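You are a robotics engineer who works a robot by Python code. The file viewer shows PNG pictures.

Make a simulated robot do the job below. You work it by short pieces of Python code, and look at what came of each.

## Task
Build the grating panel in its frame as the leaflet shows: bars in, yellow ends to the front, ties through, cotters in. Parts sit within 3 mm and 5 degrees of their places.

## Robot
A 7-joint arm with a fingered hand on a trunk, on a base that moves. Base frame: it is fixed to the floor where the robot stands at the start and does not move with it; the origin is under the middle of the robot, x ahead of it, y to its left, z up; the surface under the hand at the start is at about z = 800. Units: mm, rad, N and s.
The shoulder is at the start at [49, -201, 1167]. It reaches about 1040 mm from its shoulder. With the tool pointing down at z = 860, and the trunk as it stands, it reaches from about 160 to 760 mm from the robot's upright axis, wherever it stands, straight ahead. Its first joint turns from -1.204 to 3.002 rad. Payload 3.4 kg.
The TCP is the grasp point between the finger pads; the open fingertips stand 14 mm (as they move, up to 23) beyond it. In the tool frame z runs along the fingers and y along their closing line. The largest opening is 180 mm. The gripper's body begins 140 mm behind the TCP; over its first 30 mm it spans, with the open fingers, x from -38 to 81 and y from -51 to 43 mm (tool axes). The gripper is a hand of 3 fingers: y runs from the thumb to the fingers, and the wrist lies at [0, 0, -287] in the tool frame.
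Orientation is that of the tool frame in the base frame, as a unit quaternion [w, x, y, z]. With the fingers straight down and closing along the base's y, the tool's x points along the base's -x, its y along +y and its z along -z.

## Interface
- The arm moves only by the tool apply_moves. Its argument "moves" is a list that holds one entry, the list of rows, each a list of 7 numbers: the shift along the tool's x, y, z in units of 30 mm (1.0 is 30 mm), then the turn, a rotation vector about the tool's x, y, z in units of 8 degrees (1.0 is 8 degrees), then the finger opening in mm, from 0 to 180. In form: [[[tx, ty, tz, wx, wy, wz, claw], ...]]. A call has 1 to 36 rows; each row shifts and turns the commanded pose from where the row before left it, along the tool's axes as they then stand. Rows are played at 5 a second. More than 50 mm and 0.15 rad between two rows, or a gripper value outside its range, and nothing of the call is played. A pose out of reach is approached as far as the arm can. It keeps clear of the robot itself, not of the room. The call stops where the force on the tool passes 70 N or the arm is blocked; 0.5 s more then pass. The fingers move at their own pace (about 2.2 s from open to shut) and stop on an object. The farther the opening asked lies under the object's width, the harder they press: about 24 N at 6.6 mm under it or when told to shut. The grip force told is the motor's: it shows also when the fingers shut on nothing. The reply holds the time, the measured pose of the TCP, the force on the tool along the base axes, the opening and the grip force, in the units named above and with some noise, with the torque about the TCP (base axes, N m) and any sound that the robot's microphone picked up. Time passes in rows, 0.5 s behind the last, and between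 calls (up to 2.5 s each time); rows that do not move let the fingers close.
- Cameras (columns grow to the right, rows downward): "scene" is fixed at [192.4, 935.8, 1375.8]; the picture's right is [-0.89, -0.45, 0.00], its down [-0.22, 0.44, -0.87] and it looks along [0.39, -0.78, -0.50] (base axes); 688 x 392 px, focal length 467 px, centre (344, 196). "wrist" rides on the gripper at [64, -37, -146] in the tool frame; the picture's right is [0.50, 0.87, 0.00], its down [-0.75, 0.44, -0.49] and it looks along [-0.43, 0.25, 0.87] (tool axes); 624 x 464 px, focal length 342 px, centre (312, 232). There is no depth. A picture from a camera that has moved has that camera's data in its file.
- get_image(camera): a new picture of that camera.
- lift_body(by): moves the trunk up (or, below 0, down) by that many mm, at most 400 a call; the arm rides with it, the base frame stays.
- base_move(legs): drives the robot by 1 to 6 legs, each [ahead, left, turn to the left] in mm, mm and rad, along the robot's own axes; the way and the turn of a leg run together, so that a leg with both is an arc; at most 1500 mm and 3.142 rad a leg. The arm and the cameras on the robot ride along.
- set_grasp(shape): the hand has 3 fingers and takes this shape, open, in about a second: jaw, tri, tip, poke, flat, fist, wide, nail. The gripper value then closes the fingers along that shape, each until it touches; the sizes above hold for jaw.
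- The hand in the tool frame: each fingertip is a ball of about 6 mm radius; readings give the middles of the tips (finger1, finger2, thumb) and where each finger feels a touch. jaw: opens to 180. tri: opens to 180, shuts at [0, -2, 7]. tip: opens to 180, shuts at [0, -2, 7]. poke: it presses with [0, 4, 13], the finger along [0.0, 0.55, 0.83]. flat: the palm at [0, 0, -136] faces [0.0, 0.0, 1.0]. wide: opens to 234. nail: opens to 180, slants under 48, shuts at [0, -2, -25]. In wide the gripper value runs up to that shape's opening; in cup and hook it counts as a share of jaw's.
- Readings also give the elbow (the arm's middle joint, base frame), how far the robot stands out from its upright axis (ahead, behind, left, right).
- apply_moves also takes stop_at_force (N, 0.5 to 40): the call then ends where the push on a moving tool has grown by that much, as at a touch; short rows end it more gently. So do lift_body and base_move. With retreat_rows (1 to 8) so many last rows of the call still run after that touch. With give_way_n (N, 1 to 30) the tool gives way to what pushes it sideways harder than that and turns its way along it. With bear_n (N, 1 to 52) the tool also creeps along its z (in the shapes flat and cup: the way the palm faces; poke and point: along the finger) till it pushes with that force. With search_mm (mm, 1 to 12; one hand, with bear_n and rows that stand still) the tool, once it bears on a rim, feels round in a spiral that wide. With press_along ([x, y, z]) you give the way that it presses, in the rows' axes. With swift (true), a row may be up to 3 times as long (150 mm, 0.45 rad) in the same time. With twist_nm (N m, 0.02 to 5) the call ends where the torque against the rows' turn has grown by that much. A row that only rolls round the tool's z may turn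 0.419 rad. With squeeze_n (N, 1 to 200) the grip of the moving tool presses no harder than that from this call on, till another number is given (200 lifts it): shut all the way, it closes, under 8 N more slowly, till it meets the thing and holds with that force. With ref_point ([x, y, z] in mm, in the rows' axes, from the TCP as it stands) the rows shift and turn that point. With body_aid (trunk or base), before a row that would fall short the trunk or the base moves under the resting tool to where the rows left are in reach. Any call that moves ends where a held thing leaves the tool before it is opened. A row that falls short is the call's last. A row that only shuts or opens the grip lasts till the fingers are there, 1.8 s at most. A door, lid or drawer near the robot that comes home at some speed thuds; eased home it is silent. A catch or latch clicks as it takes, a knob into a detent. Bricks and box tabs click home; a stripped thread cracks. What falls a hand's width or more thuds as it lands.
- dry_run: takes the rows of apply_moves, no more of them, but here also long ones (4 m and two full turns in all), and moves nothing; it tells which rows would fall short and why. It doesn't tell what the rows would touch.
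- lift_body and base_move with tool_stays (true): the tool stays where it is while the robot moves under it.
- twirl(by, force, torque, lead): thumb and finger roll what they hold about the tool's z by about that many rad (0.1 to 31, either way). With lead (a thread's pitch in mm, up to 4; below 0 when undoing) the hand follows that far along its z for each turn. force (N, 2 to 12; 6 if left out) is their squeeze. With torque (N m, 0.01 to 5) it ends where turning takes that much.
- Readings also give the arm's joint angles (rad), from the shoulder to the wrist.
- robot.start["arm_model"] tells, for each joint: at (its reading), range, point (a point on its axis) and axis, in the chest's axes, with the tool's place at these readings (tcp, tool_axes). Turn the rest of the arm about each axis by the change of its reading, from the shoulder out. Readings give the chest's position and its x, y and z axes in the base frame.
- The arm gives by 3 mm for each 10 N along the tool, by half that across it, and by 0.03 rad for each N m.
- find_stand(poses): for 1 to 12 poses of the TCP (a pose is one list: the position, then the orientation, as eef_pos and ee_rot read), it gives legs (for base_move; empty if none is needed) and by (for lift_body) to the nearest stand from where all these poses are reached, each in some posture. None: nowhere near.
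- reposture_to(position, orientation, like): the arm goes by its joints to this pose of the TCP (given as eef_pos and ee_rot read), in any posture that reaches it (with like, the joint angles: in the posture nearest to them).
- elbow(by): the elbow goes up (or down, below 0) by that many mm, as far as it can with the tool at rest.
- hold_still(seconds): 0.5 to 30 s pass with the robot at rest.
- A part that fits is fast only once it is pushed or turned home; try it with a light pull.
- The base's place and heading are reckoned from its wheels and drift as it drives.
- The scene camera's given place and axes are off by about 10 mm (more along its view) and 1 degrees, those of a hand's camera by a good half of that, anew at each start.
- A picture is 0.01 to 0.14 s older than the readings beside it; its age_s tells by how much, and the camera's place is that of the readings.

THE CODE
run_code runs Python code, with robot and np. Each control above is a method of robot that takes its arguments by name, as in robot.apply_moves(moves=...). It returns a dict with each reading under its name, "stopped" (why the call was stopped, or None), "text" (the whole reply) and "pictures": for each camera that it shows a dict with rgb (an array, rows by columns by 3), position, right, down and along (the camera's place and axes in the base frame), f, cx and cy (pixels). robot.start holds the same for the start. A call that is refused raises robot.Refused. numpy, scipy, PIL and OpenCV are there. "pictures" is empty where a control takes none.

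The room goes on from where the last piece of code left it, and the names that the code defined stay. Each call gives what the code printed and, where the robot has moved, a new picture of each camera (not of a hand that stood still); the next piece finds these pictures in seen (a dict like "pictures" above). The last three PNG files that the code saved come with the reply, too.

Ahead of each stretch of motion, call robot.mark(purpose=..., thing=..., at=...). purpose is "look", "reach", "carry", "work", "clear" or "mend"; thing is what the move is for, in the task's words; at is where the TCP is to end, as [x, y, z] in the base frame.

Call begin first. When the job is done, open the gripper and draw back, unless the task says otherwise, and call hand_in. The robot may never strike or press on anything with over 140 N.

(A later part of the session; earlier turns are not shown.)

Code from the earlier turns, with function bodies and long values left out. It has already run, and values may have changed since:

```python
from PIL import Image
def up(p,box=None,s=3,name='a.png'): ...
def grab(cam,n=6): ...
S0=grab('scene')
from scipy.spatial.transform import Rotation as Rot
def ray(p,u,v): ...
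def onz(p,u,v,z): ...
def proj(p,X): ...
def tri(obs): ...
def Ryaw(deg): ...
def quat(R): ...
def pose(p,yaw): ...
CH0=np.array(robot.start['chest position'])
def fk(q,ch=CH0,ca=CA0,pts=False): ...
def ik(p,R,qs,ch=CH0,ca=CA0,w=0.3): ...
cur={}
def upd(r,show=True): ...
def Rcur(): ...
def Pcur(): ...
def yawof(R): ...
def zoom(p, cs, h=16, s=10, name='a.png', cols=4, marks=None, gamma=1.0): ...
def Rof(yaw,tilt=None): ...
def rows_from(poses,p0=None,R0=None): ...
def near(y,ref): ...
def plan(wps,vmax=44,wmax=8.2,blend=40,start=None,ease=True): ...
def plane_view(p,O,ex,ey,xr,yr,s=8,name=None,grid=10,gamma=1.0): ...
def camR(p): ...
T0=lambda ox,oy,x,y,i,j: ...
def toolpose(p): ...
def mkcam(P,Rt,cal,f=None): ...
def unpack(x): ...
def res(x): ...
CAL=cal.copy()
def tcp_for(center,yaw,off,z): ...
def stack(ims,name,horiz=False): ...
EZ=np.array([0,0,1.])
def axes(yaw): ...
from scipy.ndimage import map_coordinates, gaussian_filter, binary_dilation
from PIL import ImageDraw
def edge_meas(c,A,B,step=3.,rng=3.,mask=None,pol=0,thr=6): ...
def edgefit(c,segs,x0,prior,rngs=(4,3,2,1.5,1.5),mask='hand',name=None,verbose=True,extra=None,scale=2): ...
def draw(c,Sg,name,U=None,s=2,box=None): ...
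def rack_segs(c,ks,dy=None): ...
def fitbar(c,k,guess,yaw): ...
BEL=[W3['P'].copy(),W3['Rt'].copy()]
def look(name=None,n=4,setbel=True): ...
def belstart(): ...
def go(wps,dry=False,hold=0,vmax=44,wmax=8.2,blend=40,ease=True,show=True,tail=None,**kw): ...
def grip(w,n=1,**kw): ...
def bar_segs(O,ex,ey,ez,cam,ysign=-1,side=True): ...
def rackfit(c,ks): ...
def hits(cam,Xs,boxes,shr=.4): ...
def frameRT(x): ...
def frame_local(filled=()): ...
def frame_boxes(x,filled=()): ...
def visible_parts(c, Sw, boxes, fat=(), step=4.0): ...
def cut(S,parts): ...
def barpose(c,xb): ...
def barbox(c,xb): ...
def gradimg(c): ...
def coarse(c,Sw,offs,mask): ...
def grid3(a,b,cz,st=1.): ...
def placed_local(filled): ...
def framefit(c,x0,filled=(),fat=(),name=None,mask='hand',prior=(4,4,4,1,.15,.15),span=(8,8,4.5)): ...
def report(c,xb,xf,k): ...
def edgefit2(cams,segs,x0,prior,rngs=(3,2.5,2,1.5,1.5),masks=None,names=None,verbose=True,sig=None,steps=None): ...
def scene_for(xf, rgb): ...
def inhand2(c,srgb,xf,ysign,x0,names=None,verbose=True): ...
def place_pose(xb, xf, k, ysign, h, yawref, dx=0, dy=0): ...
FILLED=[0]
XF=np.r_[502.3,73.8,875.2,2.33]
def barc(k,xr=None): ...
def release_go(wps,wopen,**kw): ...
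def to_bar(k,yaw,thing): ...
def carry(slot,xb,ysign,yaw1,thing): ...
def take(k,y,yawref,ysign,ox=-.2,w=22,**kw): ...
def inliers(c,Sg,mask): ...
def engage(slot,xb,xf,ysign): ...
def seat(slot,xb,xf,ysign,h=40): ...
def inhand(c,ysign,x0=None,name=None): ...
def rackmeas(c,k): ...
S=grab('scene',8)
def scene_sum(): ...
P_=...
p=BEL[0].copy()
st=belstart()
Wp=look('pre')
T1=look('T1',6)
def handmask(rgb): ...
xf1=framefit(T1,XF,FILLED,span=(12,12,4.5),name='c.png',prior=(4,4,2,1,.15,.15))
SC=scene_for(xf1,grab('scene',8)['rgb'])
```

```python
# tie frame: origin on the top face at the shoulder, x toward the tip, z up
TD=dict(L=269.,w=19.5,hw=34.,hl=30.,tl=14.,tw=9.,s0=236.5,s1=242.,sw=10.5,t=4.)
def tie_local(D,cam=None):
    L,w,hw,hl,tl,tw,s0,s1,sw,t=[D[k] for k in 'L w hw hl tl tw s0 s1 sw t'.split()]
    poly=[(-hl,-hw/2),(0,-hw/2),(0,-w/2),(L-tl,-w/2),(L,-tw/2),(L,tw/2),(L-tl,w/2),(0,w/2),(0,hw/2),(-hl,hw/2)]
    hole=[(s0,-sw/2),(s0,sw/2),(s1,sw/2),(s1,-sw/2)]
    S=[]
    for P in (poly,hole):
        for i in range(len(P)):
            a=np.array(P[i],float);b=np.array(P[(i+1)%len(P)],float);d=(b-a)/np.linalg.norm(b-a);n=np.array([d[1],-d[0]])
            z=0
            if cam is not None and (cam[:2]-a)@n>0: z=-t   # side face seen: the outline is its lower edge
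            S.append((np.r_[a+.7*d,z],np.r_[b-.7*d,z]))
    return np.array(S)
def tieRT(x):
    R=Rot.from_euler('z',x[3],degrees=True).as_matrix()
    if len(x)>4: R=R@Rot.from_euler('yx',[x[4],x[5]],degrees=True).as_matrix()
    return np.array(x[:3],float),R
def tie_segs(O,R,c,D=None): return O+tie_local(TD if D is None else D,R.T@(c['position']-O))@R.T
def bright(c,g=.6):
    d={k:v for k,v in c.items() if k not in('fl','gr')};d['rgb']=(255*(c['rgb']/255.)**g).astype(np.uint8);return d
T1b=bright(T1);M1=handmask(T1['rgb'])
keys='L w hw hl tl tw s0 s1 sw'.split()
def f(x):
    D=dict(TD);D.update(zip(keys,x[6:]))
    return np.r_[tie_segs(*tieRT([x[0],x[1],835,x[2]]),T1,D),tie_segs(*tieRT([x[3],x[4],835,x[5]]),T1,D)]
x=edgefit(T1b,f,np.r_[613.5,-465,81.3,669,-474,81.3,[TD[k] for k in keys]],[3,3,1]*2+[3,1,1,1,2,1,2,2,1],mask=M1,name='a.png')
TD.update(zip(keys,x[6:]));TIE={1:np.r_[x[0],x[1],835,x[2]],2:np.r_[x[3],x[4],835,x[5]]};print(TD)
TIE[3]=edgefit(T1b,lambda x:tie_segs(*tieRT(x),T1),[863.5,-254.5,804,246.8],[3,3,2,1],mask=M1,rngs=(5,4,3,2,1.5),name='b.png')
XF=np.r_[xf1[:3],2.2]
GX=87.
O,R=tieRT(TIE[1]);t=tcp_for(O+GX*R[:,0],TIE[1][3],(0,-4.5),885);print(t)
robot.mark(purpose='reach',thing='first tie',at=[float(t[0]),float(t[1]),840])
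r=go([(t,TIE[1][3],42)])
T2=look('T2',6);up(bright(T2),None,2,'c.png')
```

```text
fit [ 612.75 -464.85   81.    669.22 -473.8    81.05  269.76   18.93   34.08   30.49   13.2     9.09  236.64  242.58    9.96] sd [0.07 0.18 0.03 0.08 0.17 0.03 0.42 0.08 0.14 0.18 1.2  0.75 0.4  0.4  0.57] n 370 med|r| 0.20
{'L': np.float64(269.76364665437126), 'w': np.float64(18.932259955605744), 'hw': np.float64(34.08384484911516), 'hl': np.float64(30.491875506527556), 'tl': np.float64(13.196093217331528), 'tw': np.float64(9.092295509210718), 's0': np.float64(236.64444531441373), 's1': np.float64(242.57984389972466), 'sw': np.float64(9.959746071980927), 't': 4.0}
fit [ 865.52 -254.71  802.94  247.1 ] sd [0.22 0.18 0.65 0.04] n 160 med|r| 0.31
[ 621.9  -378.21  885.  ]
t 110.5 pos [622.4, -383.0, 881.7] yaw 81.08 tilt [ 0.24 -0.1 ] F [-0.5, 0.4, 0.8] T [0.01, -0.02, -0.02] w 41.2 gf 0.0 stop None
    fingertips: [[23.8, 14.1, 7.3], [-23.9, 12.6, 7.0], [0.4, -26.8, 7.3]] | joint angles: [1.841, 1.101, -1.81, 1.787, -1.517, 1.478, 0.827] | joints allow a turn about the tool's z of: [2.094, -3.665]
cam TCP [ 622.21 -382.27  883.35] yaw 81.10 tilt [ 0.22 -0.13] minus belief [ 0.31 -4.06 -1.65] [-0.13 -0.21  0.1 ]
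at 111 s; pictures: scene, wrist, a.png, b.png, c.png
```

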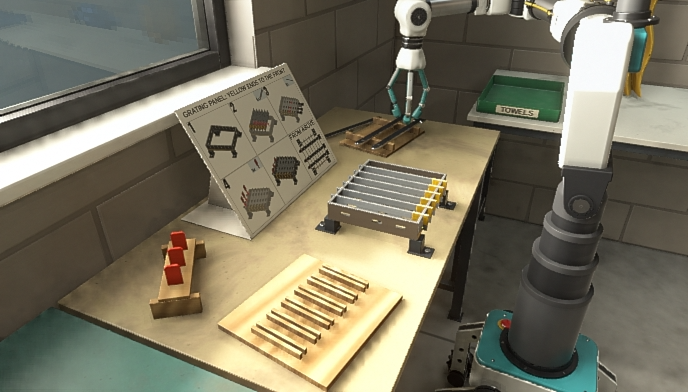

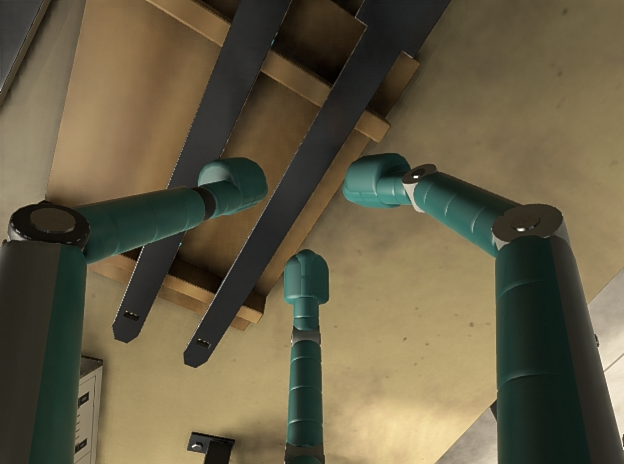

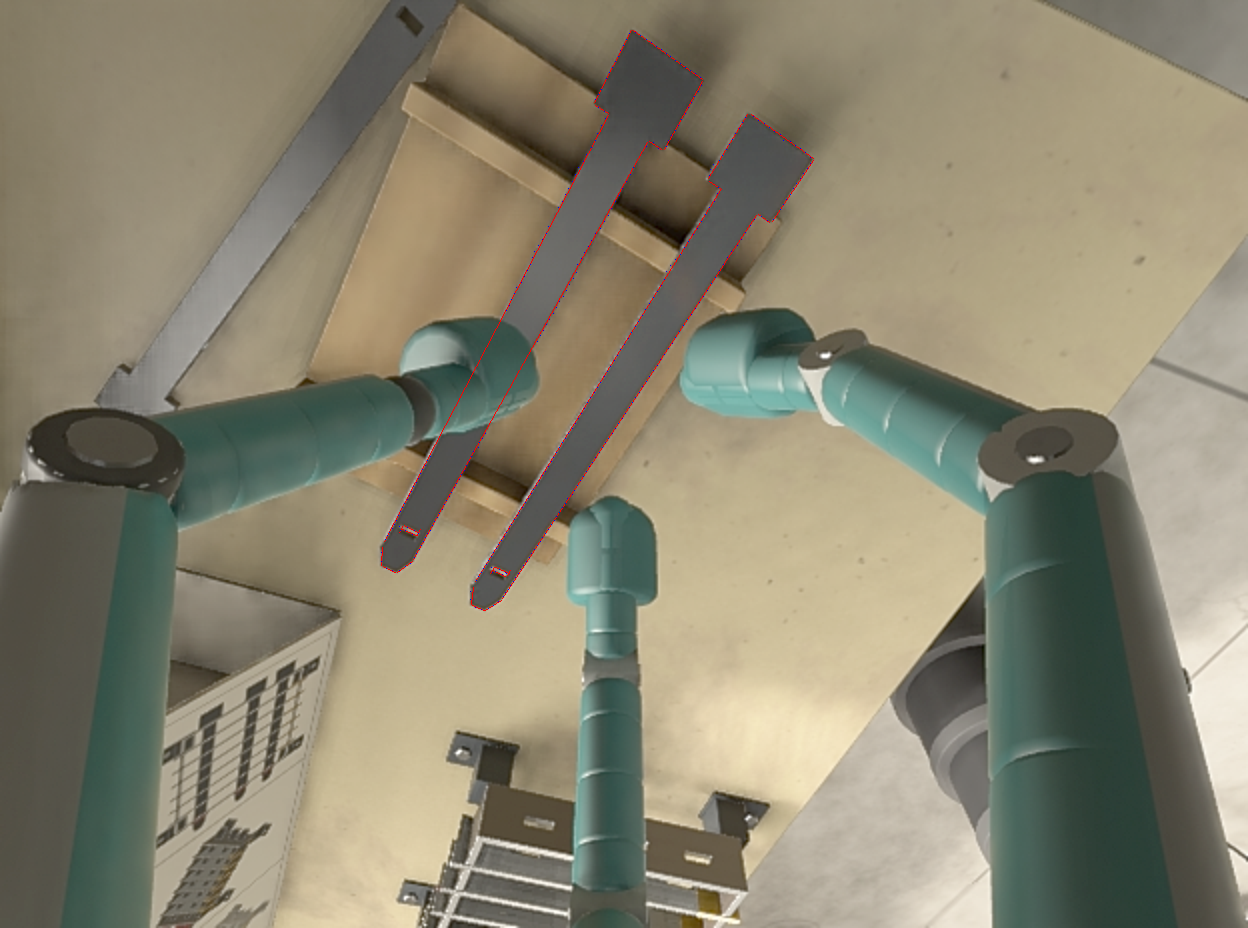

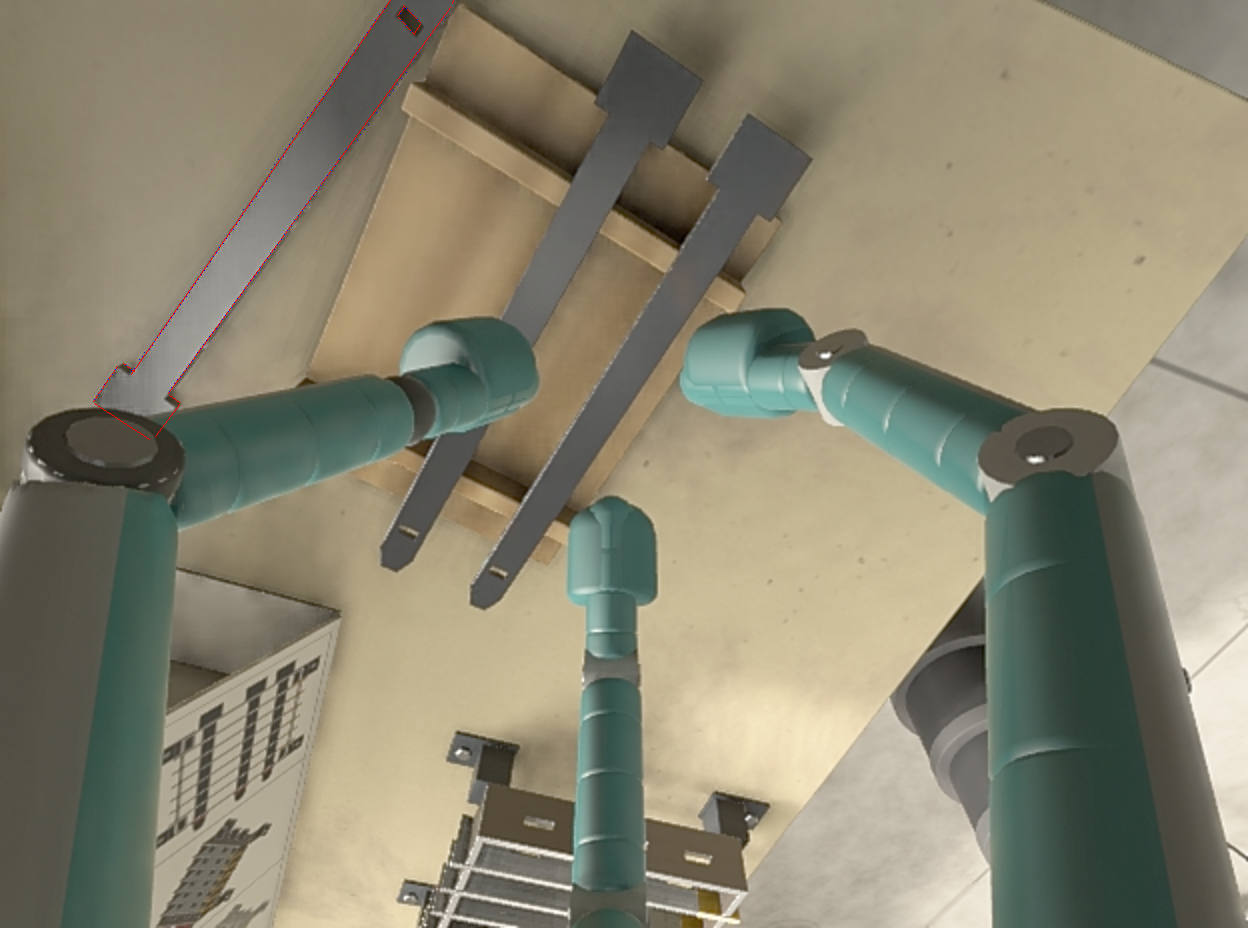

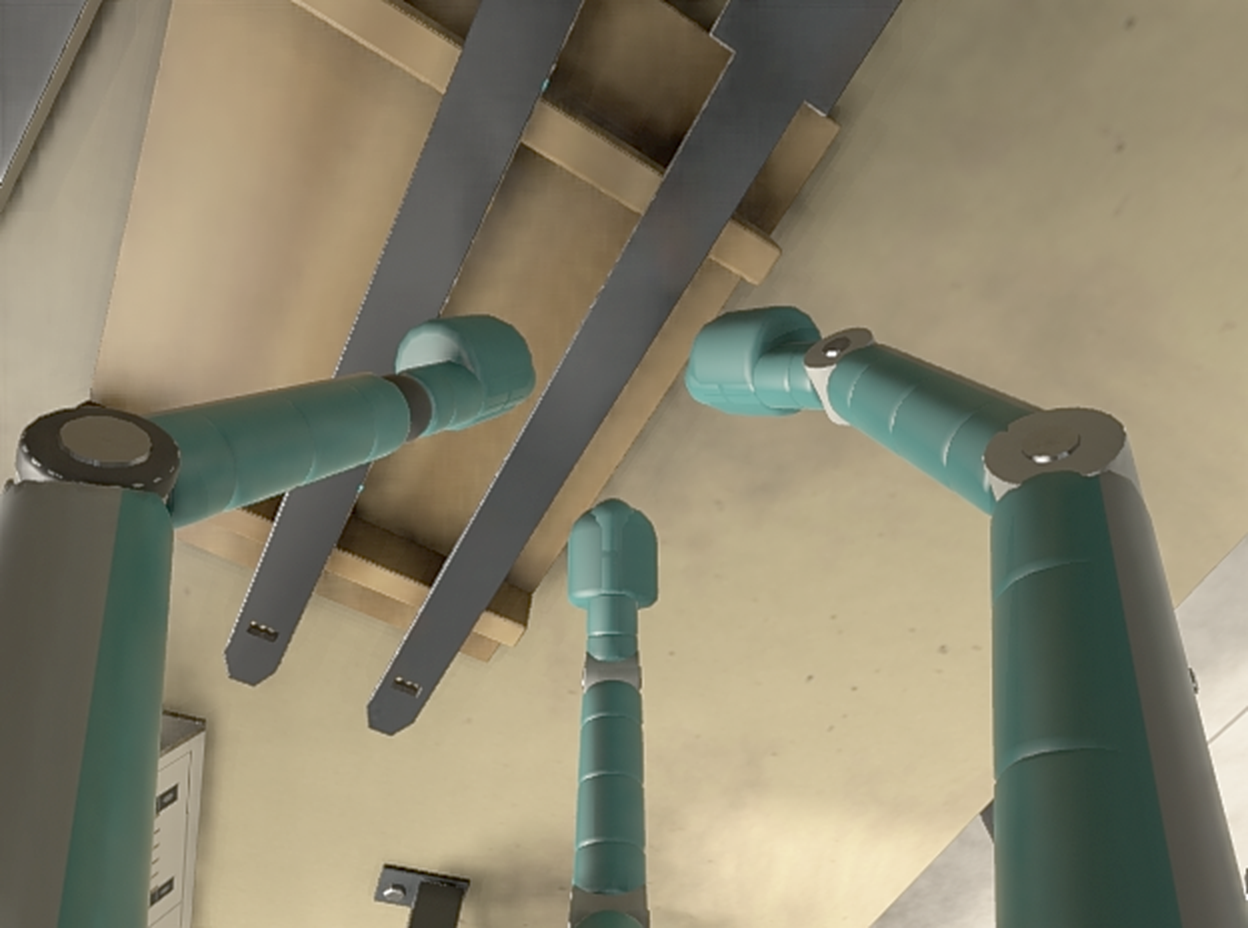

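```python
TD.update(L=269.8,hl=30.2,w=19.,hw=34.,tl=13.5,tw=9.,s0=236.7,s1=242.4,sw=10.)
T2b=bright(T2);M2=handmask(T2['rgb'])
def tiefit(c,x0,prior=(3,3,3,1),span=(6,6,3),name=None,extra=None):
    cb=bright(c);m=handmask(c['rgb'])
    if extra is not None: m=m|extra
    x0=np.array(x0,float);o,s1,s2=coarse(cb,tie_segs(*tieRT(x0),c),grid3(*span),m);x0[:3]+=o;print('coarse',o,round(s1,3),round(s2,3))
    return edgefit(cb,lambda x:tie_segs(*tieRT(x),c),x0,prior,rngs=(4,3,2,1.5,1.5),mask=m,name=name)
x1=tiefit(T2,TIE[1],name='a.png');x2=tiefit(T2,TIE[2])
O,R=tieRT(x1);O2,R2=tieRT(x2)
stack([plane_view(T2,O,R[:,0],R[:,1],(220,280),(-20,20),14,gamma=.55,grid=5),plane_view(T2,O2,R2[:,0],R2[:,1],(220,280),(-20,20),14,gamma=.55,grid=5)],'b.png')
zoom(T2,[(20,50),(5,90),(197,355),(125,330)],h=20,s=8,name='c.png',gamma=.55)
```

```text
coarse [ 1.  -1.   1.5] 0.115 0.11
fit [ 613.63 -466.76  837.04   81.  ] sd [0.05 0.08 0.19 0.02] n 291 med|r| 0.15
coarse [1.  0.  1.5] 0.104 0.103
fit [ 668.98 -479.11  839.8    81.09] sd [0.17 0.63 0.5  0.02] n 200 med|r| 0.25
at 111 s; pictures: a.png, b.png, c.png
```

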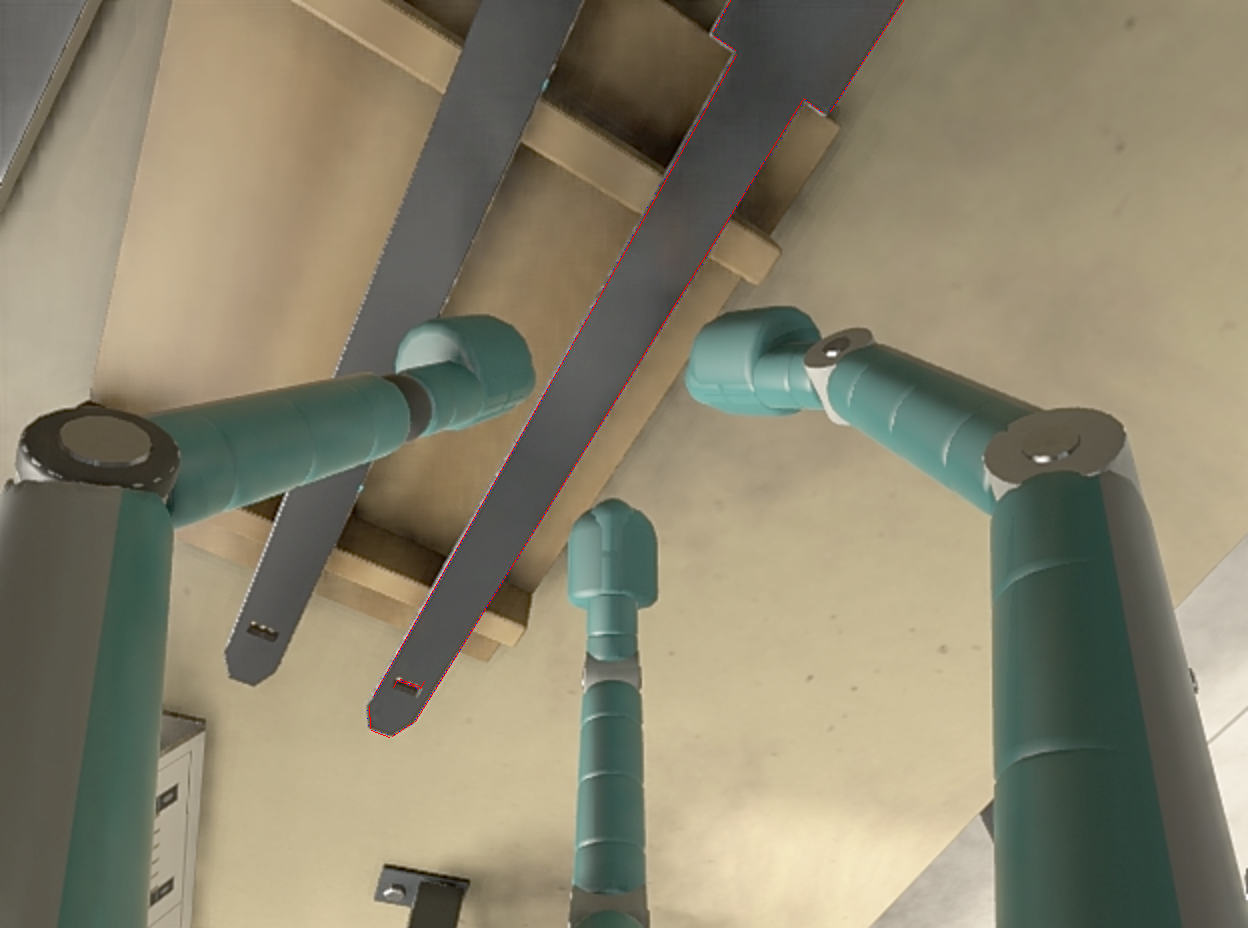

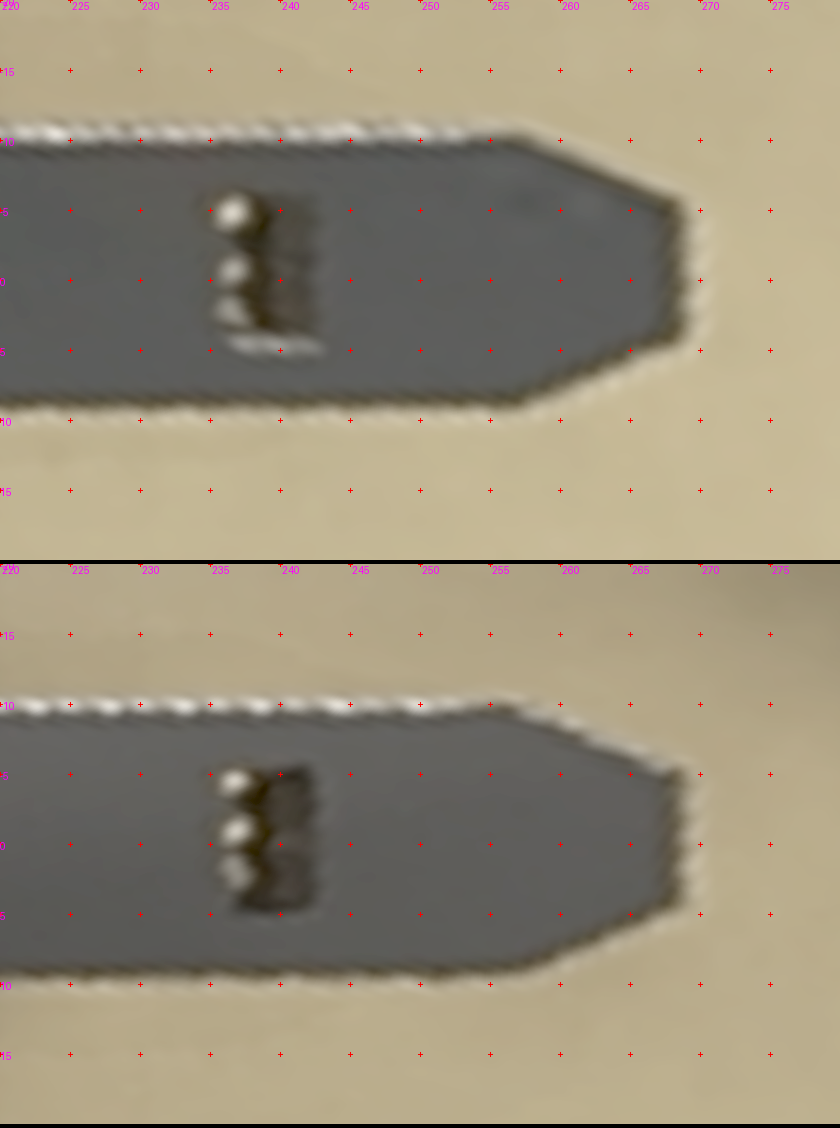

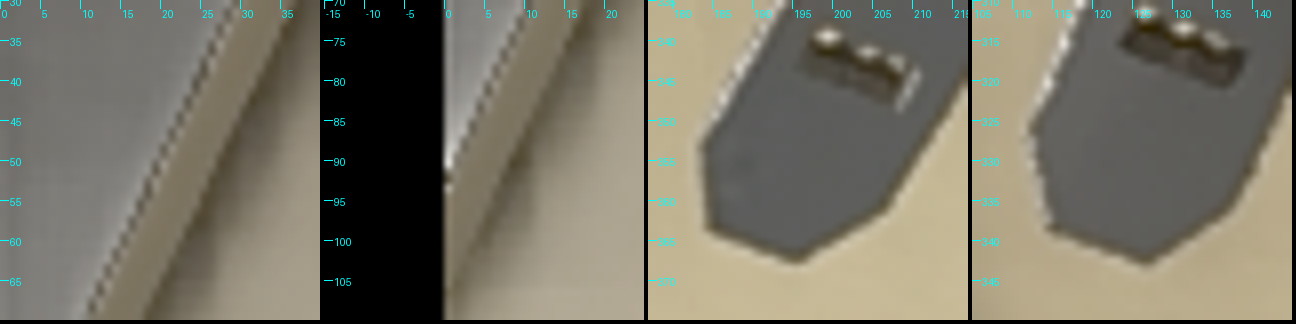

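```python
O3,R3=tieRT(TIE[3])
plane_view(T2,O3+R3[:,1]*-9.5,R3[:,0],-EZ,(150,240),(-12,12),12,'b.png',grid=2,gamma=.55)
O,R=tieRT(x1);t=tcp_for(O+GX*R[:,0],x1[3],(0,-5),x1[2]+4.2);print(t)
r=go([((t[0],t[1],t[2]+20),x1[3],42),(t,x1[3],42)],blend=8,vmax=16,tail=[[0,0,0,0,0,0,42],[0,0,0,0,0,0,0],[0,0,0,0,0,0,0]])
T3=look('T3',6,setbel=False)
def tie_in_tool(c,x0,prior,name=None,span=None,extra=None):
    # x: the point GX along the tie (top face) in the tool frame, then yaw, pitch, roll (deg)
    ct=mkcam(np.zeros(3),np.eye(3),CAL);ct['rgb']=bright(c)['rgb'];m=handmask(c['rgb'])
    if extra is not None: m=m|extra
    f=lambda x:tie_segs(*tieT(x),ct)
    best=[]
    for dy,dp in [(0,0),(1,0),(-1,0),(0,1),(0,-1),(2,0),(-2,0),(0,2),(0,-2),(1,1),(-1,1),(1,-1),(-1,-1)]:
        s=np.array(x0,float);s[3]+=dy;s[4]+=dp
        try: x=edgefit(ct,f,s,prior,rngs=(6,4,3,2,1.5,1.5),mask=m,verbose=False)
        except Exception: continue
        best.append((inliers(ct,f(x),m),x))
    best.sort(key=lambda t:-t[0]);x=edgefit(ct,f,best[0][1],prior,rngs=(1.5,),mask=m,name=name);print([round(b[0]) for b in best]);return x
def tieT(x):
    R=np.diag([-1.,1,-1])@Rot.from_euler('ZYX',x[3:6],degrees=True).as_matrix()
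    return np.array(x[:3])-GX*R[:,0],R
xt=tie_in_tool(T3,[0,-5,4.2,0,0,0],(2,2,2,2,1,3),'a.png')
up(grab('scene',6),(340,80,450,170),10,'c.png')
```

```text
[ 622.3  -380.05  841.24]
t 113.2 pos [622.0, -379.4, 840.6] yaw 81.08 tilt [-0.12  0.5 ] F [-0.6, -0.7, 1.0] T [-0.01, 0.0, 0.0] w 22.2 gf 0.0 stop None
    mean force: [-0.39, -0.08, 0.25] | fingertips: [[10.5, 9.7, 9.0], [-16.5, 10.1, 6.7], [0.2, -20.2, 8.0]] | touch: [[11.6, 3.5, 8.5], -, [-0.3, -15.8, 7.8]] | joint angles: [1.768, 1.1, -1.803, 1.782, -1.553, 1.422, 0.827] | joints allow a turn about the tool's z of: [2.094, -3.665]
cam TCP [ 622.9  -380.79  840.46] yaw 81.06 tilt [-0.04  0.37] minus belief [ 0.6  -0.74 -0.77] [0.37 0.04 0.06]
fit [-2.1  -6.56  2.12  0.49  1.51 -8.55] sd [0.12 0.05 0.42 0.03 0.16 1.03] n 299 med|r| 0.17
[249, 248, 248, 248, 248, 248, 248, 248, 248, 248, 248, 248, 248]
at 113 s; pictures: scene, wrist, b.png, a.png, c.png
```

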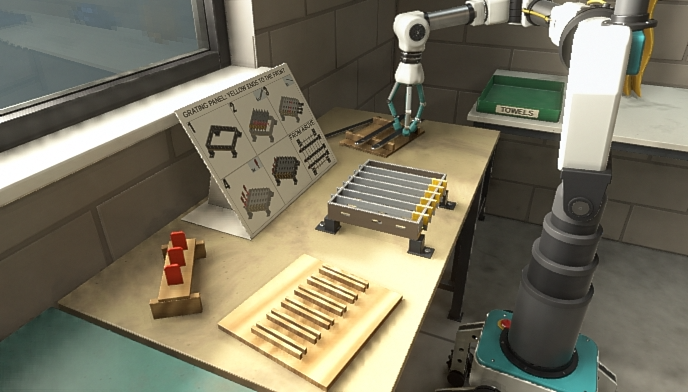

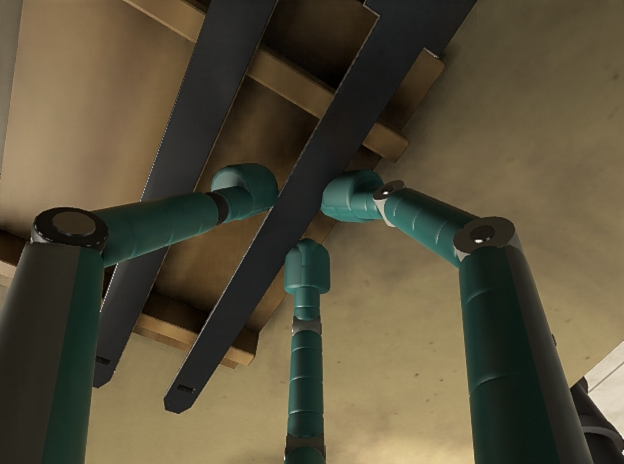

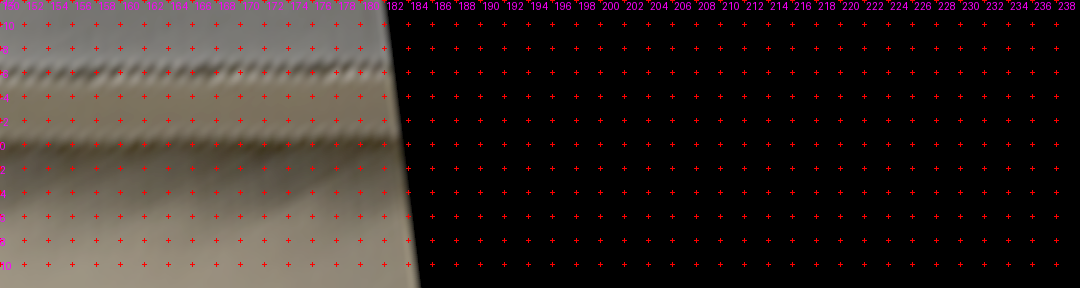

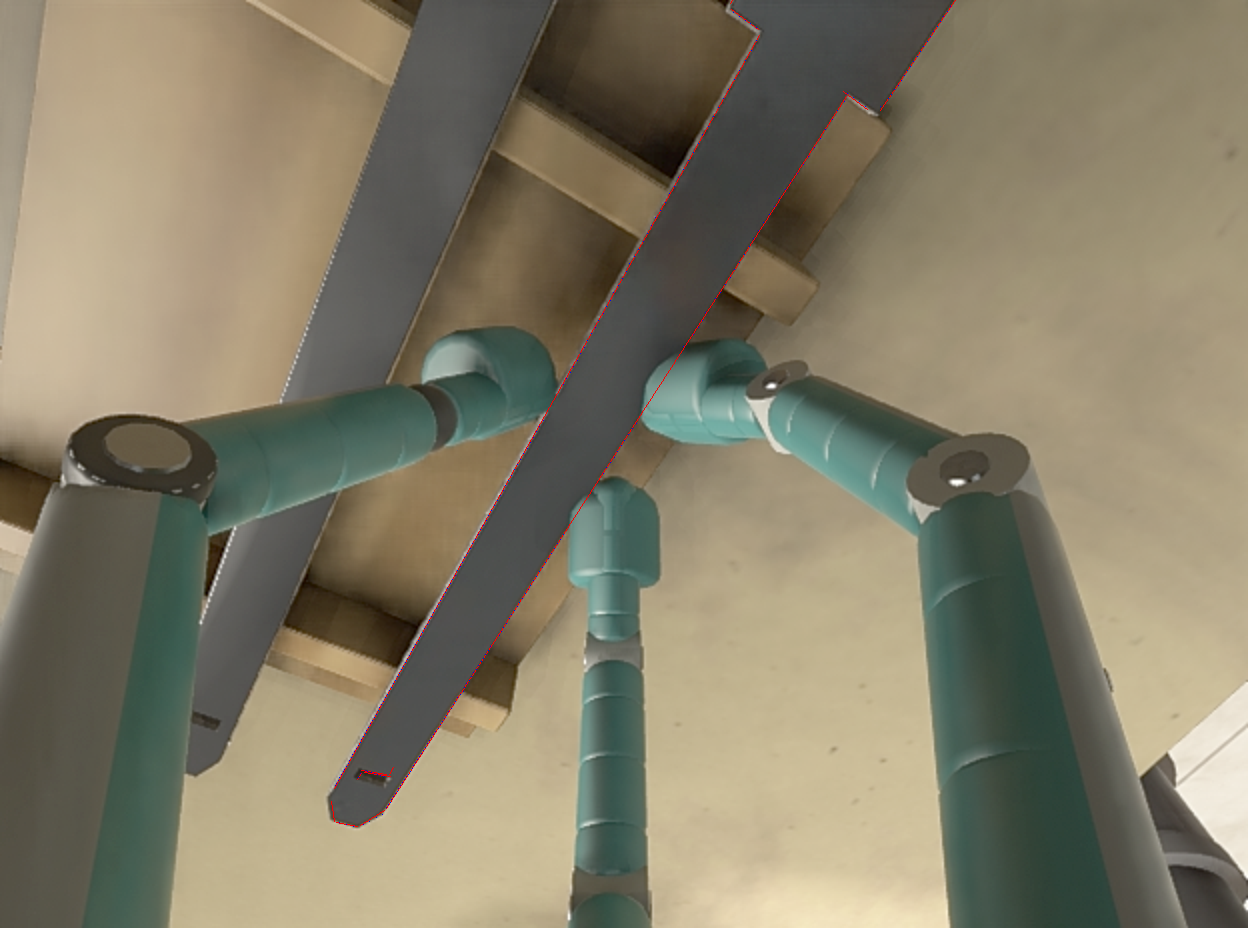

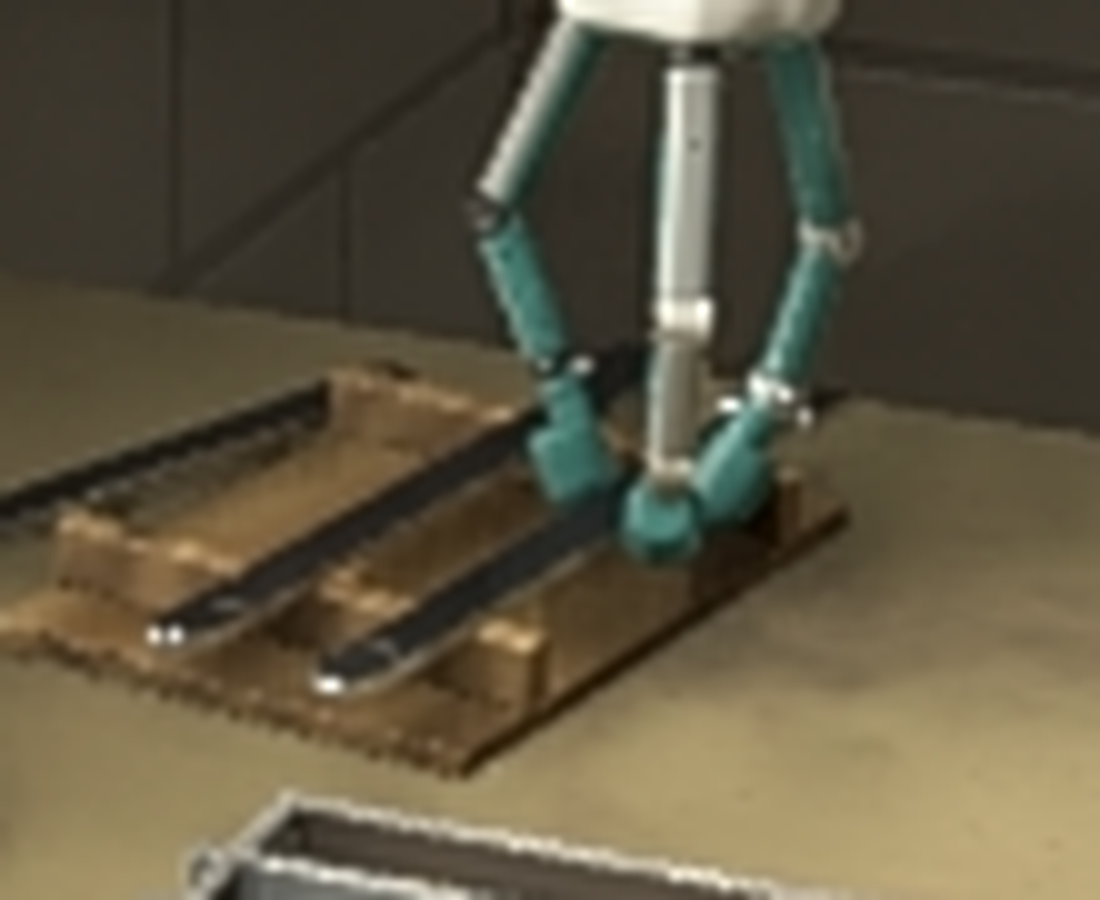

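```python
grip(0,3)
T3=look('T3',6,setbel=False)
TD['t']=5.
xt=tie_in_tool(T3,[0,-5,4.2,0,0,0],(2,2,2,2,1,3),'a.png')
print(cur['text'])
```

```text
t 114.9 pos [621.5, -379.1, 840.8] yaw 81.08 tilt [-0.12  0.5 ] F [0.2, -0.2, 0.5] T [0.03, 0.01, 0.03] w 20.4 gf 23.5 stop None
    mean force: [-0.2, -0.29, -0.02] | fingertips: [[-0.2, 8.5, 6.3], [-7.3, 7.5, 4.3], [-0.1, -19.1, 5.1]] | touch: [[-2.3, 6.2, 5.4], -, [-0.2, -15.5, 5.6]] | joint angles: [1.768, 1.101, -1.803, 1.785, -1.553, 1.424, 0.827] | joints allow a turn about the tool's z of: [2.094, -3.665]
cam TCP [ 622.37 -380.48  840.6 ] yaw 81.12 tilt [-0.06  0.39] minus belief [ 0.07 -0.42 -0.64] [0.39 0.06 0.13]
fit [-2.85 -5.56  4.65 -4.28  2.22 -7.02] sd [0.13 0.07 0.52 0.04 0.18 1.3 ] n 280 med|r| 0.12
[250, 250, 249, 65, 19, 19, 19, 19, 17, 17, 16, 16, 15]
clock: 114.9
eef_pos: [621.5, -379.1, 840.8]
ee_rot: [0.002, -0.65, 0.76, 0.004]
force: [0.2, -0.2, 0.5]
mean force: [-0.2, -0.29, -0.02]
torque: [0.03, 0.01, 0.03]
gripper_width: 20.4
grip_force: 23.5
shape: jaw
fingertips: [[-0.2, 8.5, 6.3], [-7.3, 7.5, 4.3], [-0.1, -19.1, 5.1]]
touch: [[-2.3, 6.2, 5.4], -, [-0.2, -15.5, 5.6]]
joint angles: [1.768, 1.101, -1.803, 1.785, -1.553, 1.424, 0.827]
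elbow: [363.9, -620.1, 1183.3]
joints allow a turn about the tool's z of: [2.094, -3.665]
trunk travel left (down, up): [-275.0, 267.0]
robot x, y, heading: [117.6, -95.3, -0.009]
stands out: [598.0, 268.0, 258.0, 613.0]
chest position: [149.9, -97.2, 1171.1]
chest axes: [[0.9953, -0.0041, -0.097], [0.0046, 1.0, 0.0054], [0.0969, -0.0058, 0.9953]]
at 115 s; pictures: scene, wrist, a.png
```

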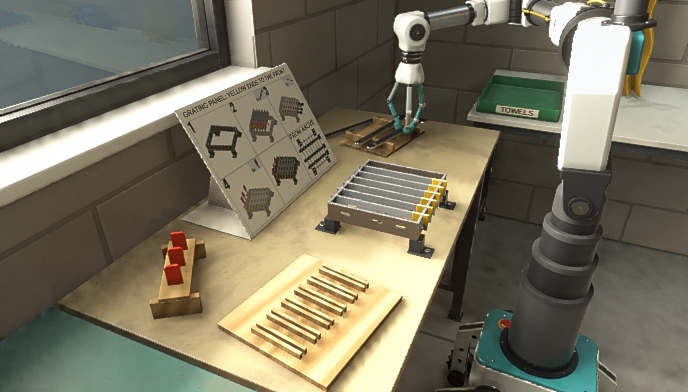

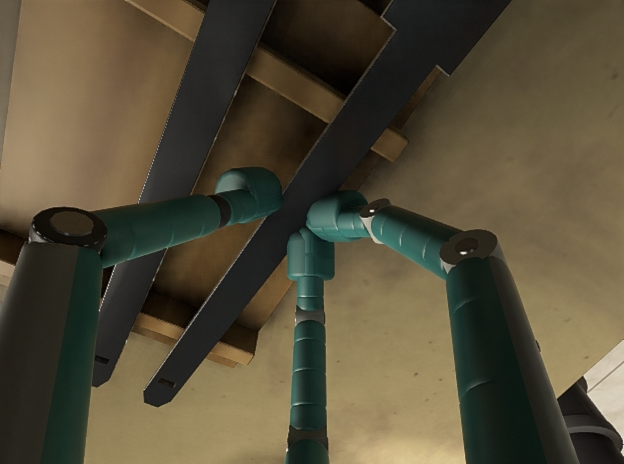

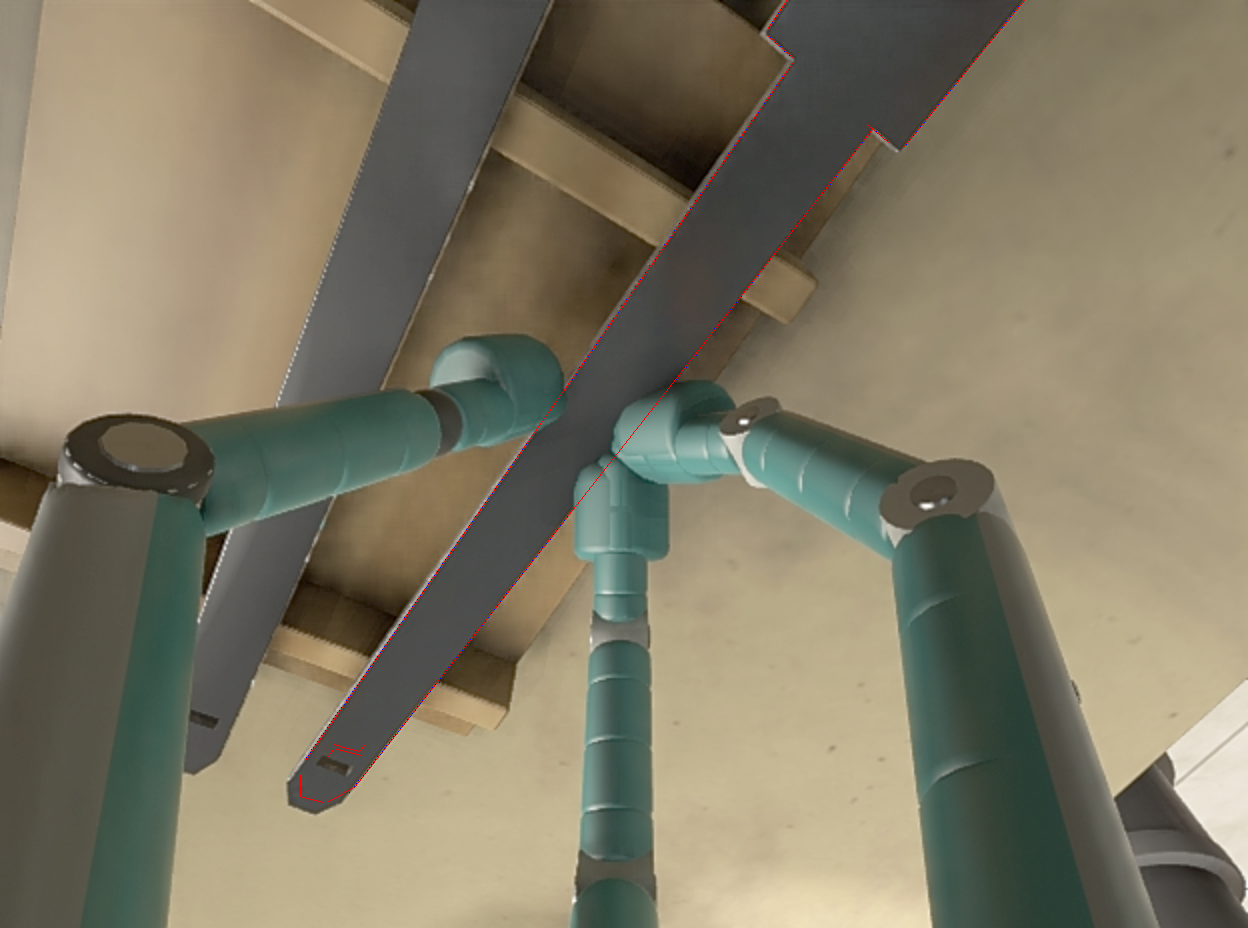

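```python
robot.mark(purpose='carry',thing='first tie',at=[573,-90,864])
p=BEL[0].copy()
r=go([((p[0],p[1],866),x1[3],0)],vmax=8,hold=3)
T4=look('T4',6);S4=grab('scene',6)
def tie_in_tool(c,x0,prior=(2,2,2,3,3,3),name=None,extra=None,wide=True):
    ct=mkcam(np.zeros(3),np.eye(3),CAL);ct['rgb']=bright(c)['rgb'];m=handmask(c['rgb'])
    if extra is not None: m=m|extra
    f=lambda x:tie_segs(*tieT(x),ct)
    def score(x):
        Sg=f(x);return inliers(ct,Sg,m)+4*inliers(ct,Sg[[1,3,4,5,7,10,12]],m)
    best=[]
    st=[(dy,dp) for dy in (0,1.2,-1.2,2.4,-2.4) for dp in (0,1.2,-1.2,2.4,-2.4,4,-4)] if wide else [(0,0),(0,1),(0,-1),(1,0),(-1,0)]
    for dy,dp in st:
        s=np.array(x0,float);s[3]+=dy;s[4]+=dp
        try: x=edgefit(ct,f,s,prior,rngs=(6,4,2.5,1.5),mask=m,verbose=False)
        except Exception: continue
        best.append((score(x),x))
    best.sort(key=lambda t:-t[0]);x=edgefit(ct,f,best[0][1],prior,rngs=(2,1.5,),mask=m,name=name);print([round(b[0]) for b in best][:8]);return x
xt3=tie_in_tool(T3,[-2,-5.5,3,-4.3,0,0]);xt=tie_in_tool(T4,xt3,name='a.png')
up(S4,(340,80,450,170),10,'c.png')
```

```text
t 116.5 pos [622.3, -379.8, 866.8] yaw 81.08 tilt [-0.12  0.5 ] F [-0.4, -0.5, -1.8] T [-0.03, 0.04, 0.01] w 20.2 gf 23.7 stop None
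    mean force: [0.16, -0.14, -2.54] | fingertips: [[-2.3, 8.5, 5.7], [-8.0, 6.0, 4.2], [-0.1, -19.1, 5.1]] | touch: [[-3.1, 5.6, 4.6], -, [-0.2, -15.8, 6.8]] | joint angles: [1.801, 1.103, -1.777, 1.789, -1.529, 1.473, 0.827] | joints allow a turn about the tool's z of: [2.094, -3.665]
cam TCP [ 621.97 -379.28  866.15] yaw 81.00 tilt [-0.24  0.44] minus belief [-0.33  0.78  0.15] [0.44 0.24 0.  ]
fit [-2.86 -5.55  4.65 -4.28  2.24 -7.1 ] sd [0.13 0.07 0.53 0.04 0.19 1.31] n 279 med|r| 0.11
[280, 280, 280, 280, 280, 280, 280, 280]
fit [-4.26 -5.54  5.37 -8.65 14.43 -9.65] sd [0.1  0.1  0.36 0.04 0.12 0.58] n 280 med|r| 0.11
[266, 266, 262, 42, 34, 33, 32, 31]
at 117 s; pictures: scene, wrist, a.png, c.png
```

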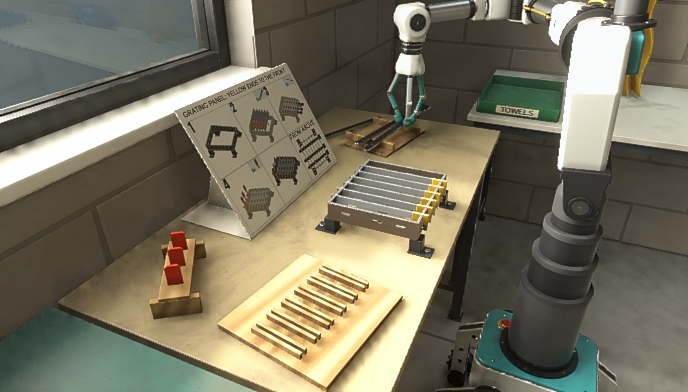

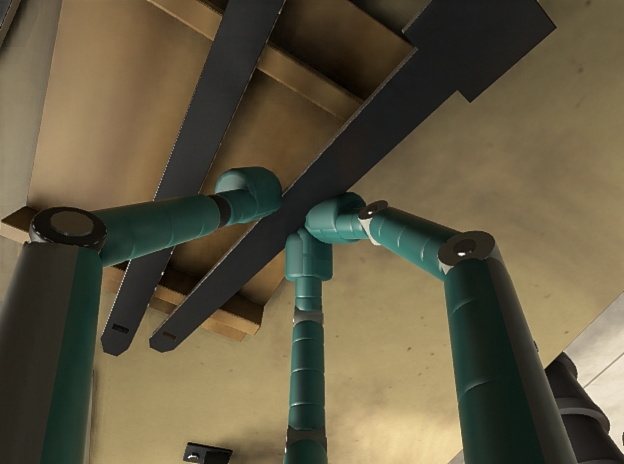

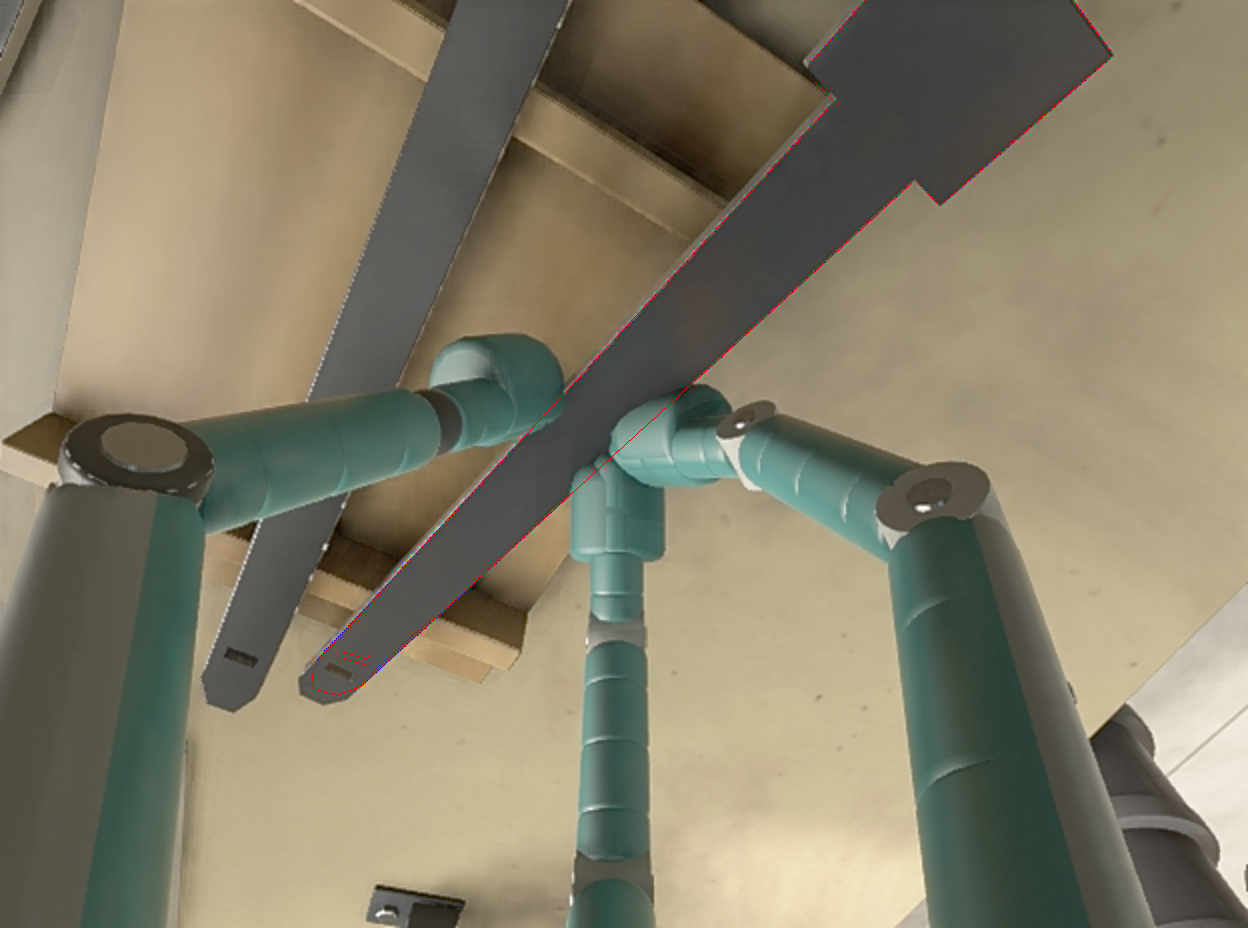

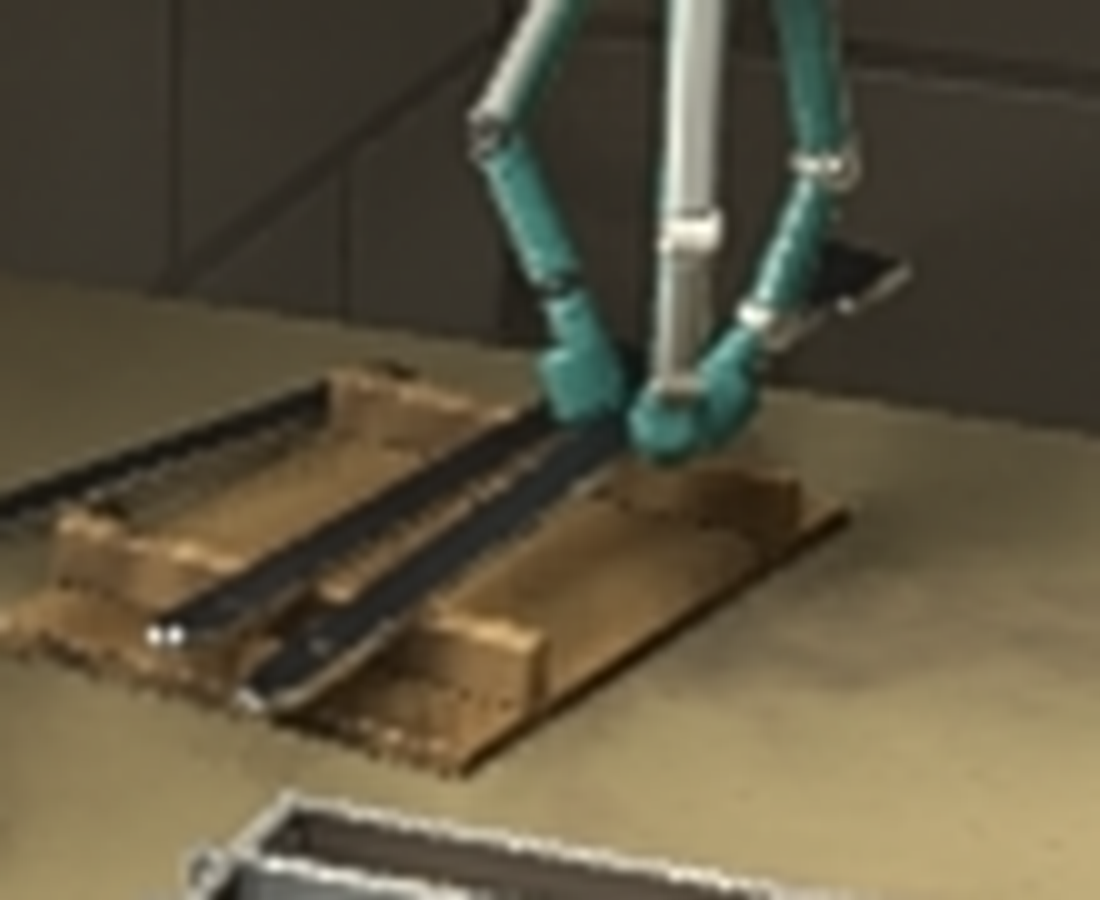

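```python
def tie_local(D,cam=None):
    L,w,hw,hl,tl,tw,s0,s1,sw,t=[D[k] for k in 'L w hw hl tl tw s0 s1 sw t'.split()]
    poly=[(-hl,-hw/2),(0,-hw/2),(0,-w/2),(L-tl,-w/2),(L,-tw/2),(L,tw/2),(L-tl,w/2),(0,w/2),(0,hw/2),(-hl,hw/2)]
    hole=[(s0,-sw/2),(s0,sw/2),(s1,sw/2),(s1,-sw/2)]
    S=[]
    for P in (poly,hole):
        for i in range(len(P)):
            a=np.array(P[i],float);b=np.array(P[(i+1)%len(P)],float);d=(b-a)/np.linalg.norm(b-a)
            S.append((np.r_[a+.7*d,0],np.r_[b-.7*d,0]))
    return np.array(S)
robot.mark(purpose='mend',thing='first tie',at=[622,-380,841])
p=BEL[0].copy()
r=go([((p[0],p[1],841.0),x1[3],0)],vmax=8,tail=[[0,0,0,0,0,0,0],[0,0,0,0,0,0,40],[0,0,0,0,0,0,40]])
T5=look('T5',6);up(bright(T5),None,2,'a.png')
```

```text
t 119.4 pos [620.7, -379.3, 841.2] yaw 81.08 tilt [ 0.07 -0.09] F [-0.1, 0.1, -0.3] T [-0.01, -0.01, -0.03] w 39.4 gf 0.1 stop None
    mean force: [0.03, 0.06, 1.63] | fingertips: [[23.1, 13.2, 8.4], [-23.5, 14.1, 6.7], [-0.1, -26.3, 7.3]] | touch: [[24.2, 6.4, 8.5], -, -] | joint angles: [1.794, 1.096, -1.827, 1.791, -1.552, 1.419, 0.836] | joints allow a turn about the tool's z of: [2.094, -3.84]
cam TCP [ 621.78 -380.03  842.45] yaw 81.07 tilt [0.11 0.  ] minus belief [-0.2  -0.75  1.45] [ 0.   -0.11  0.07]
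at 119 s; pictures: scene, wrist, a.png
```

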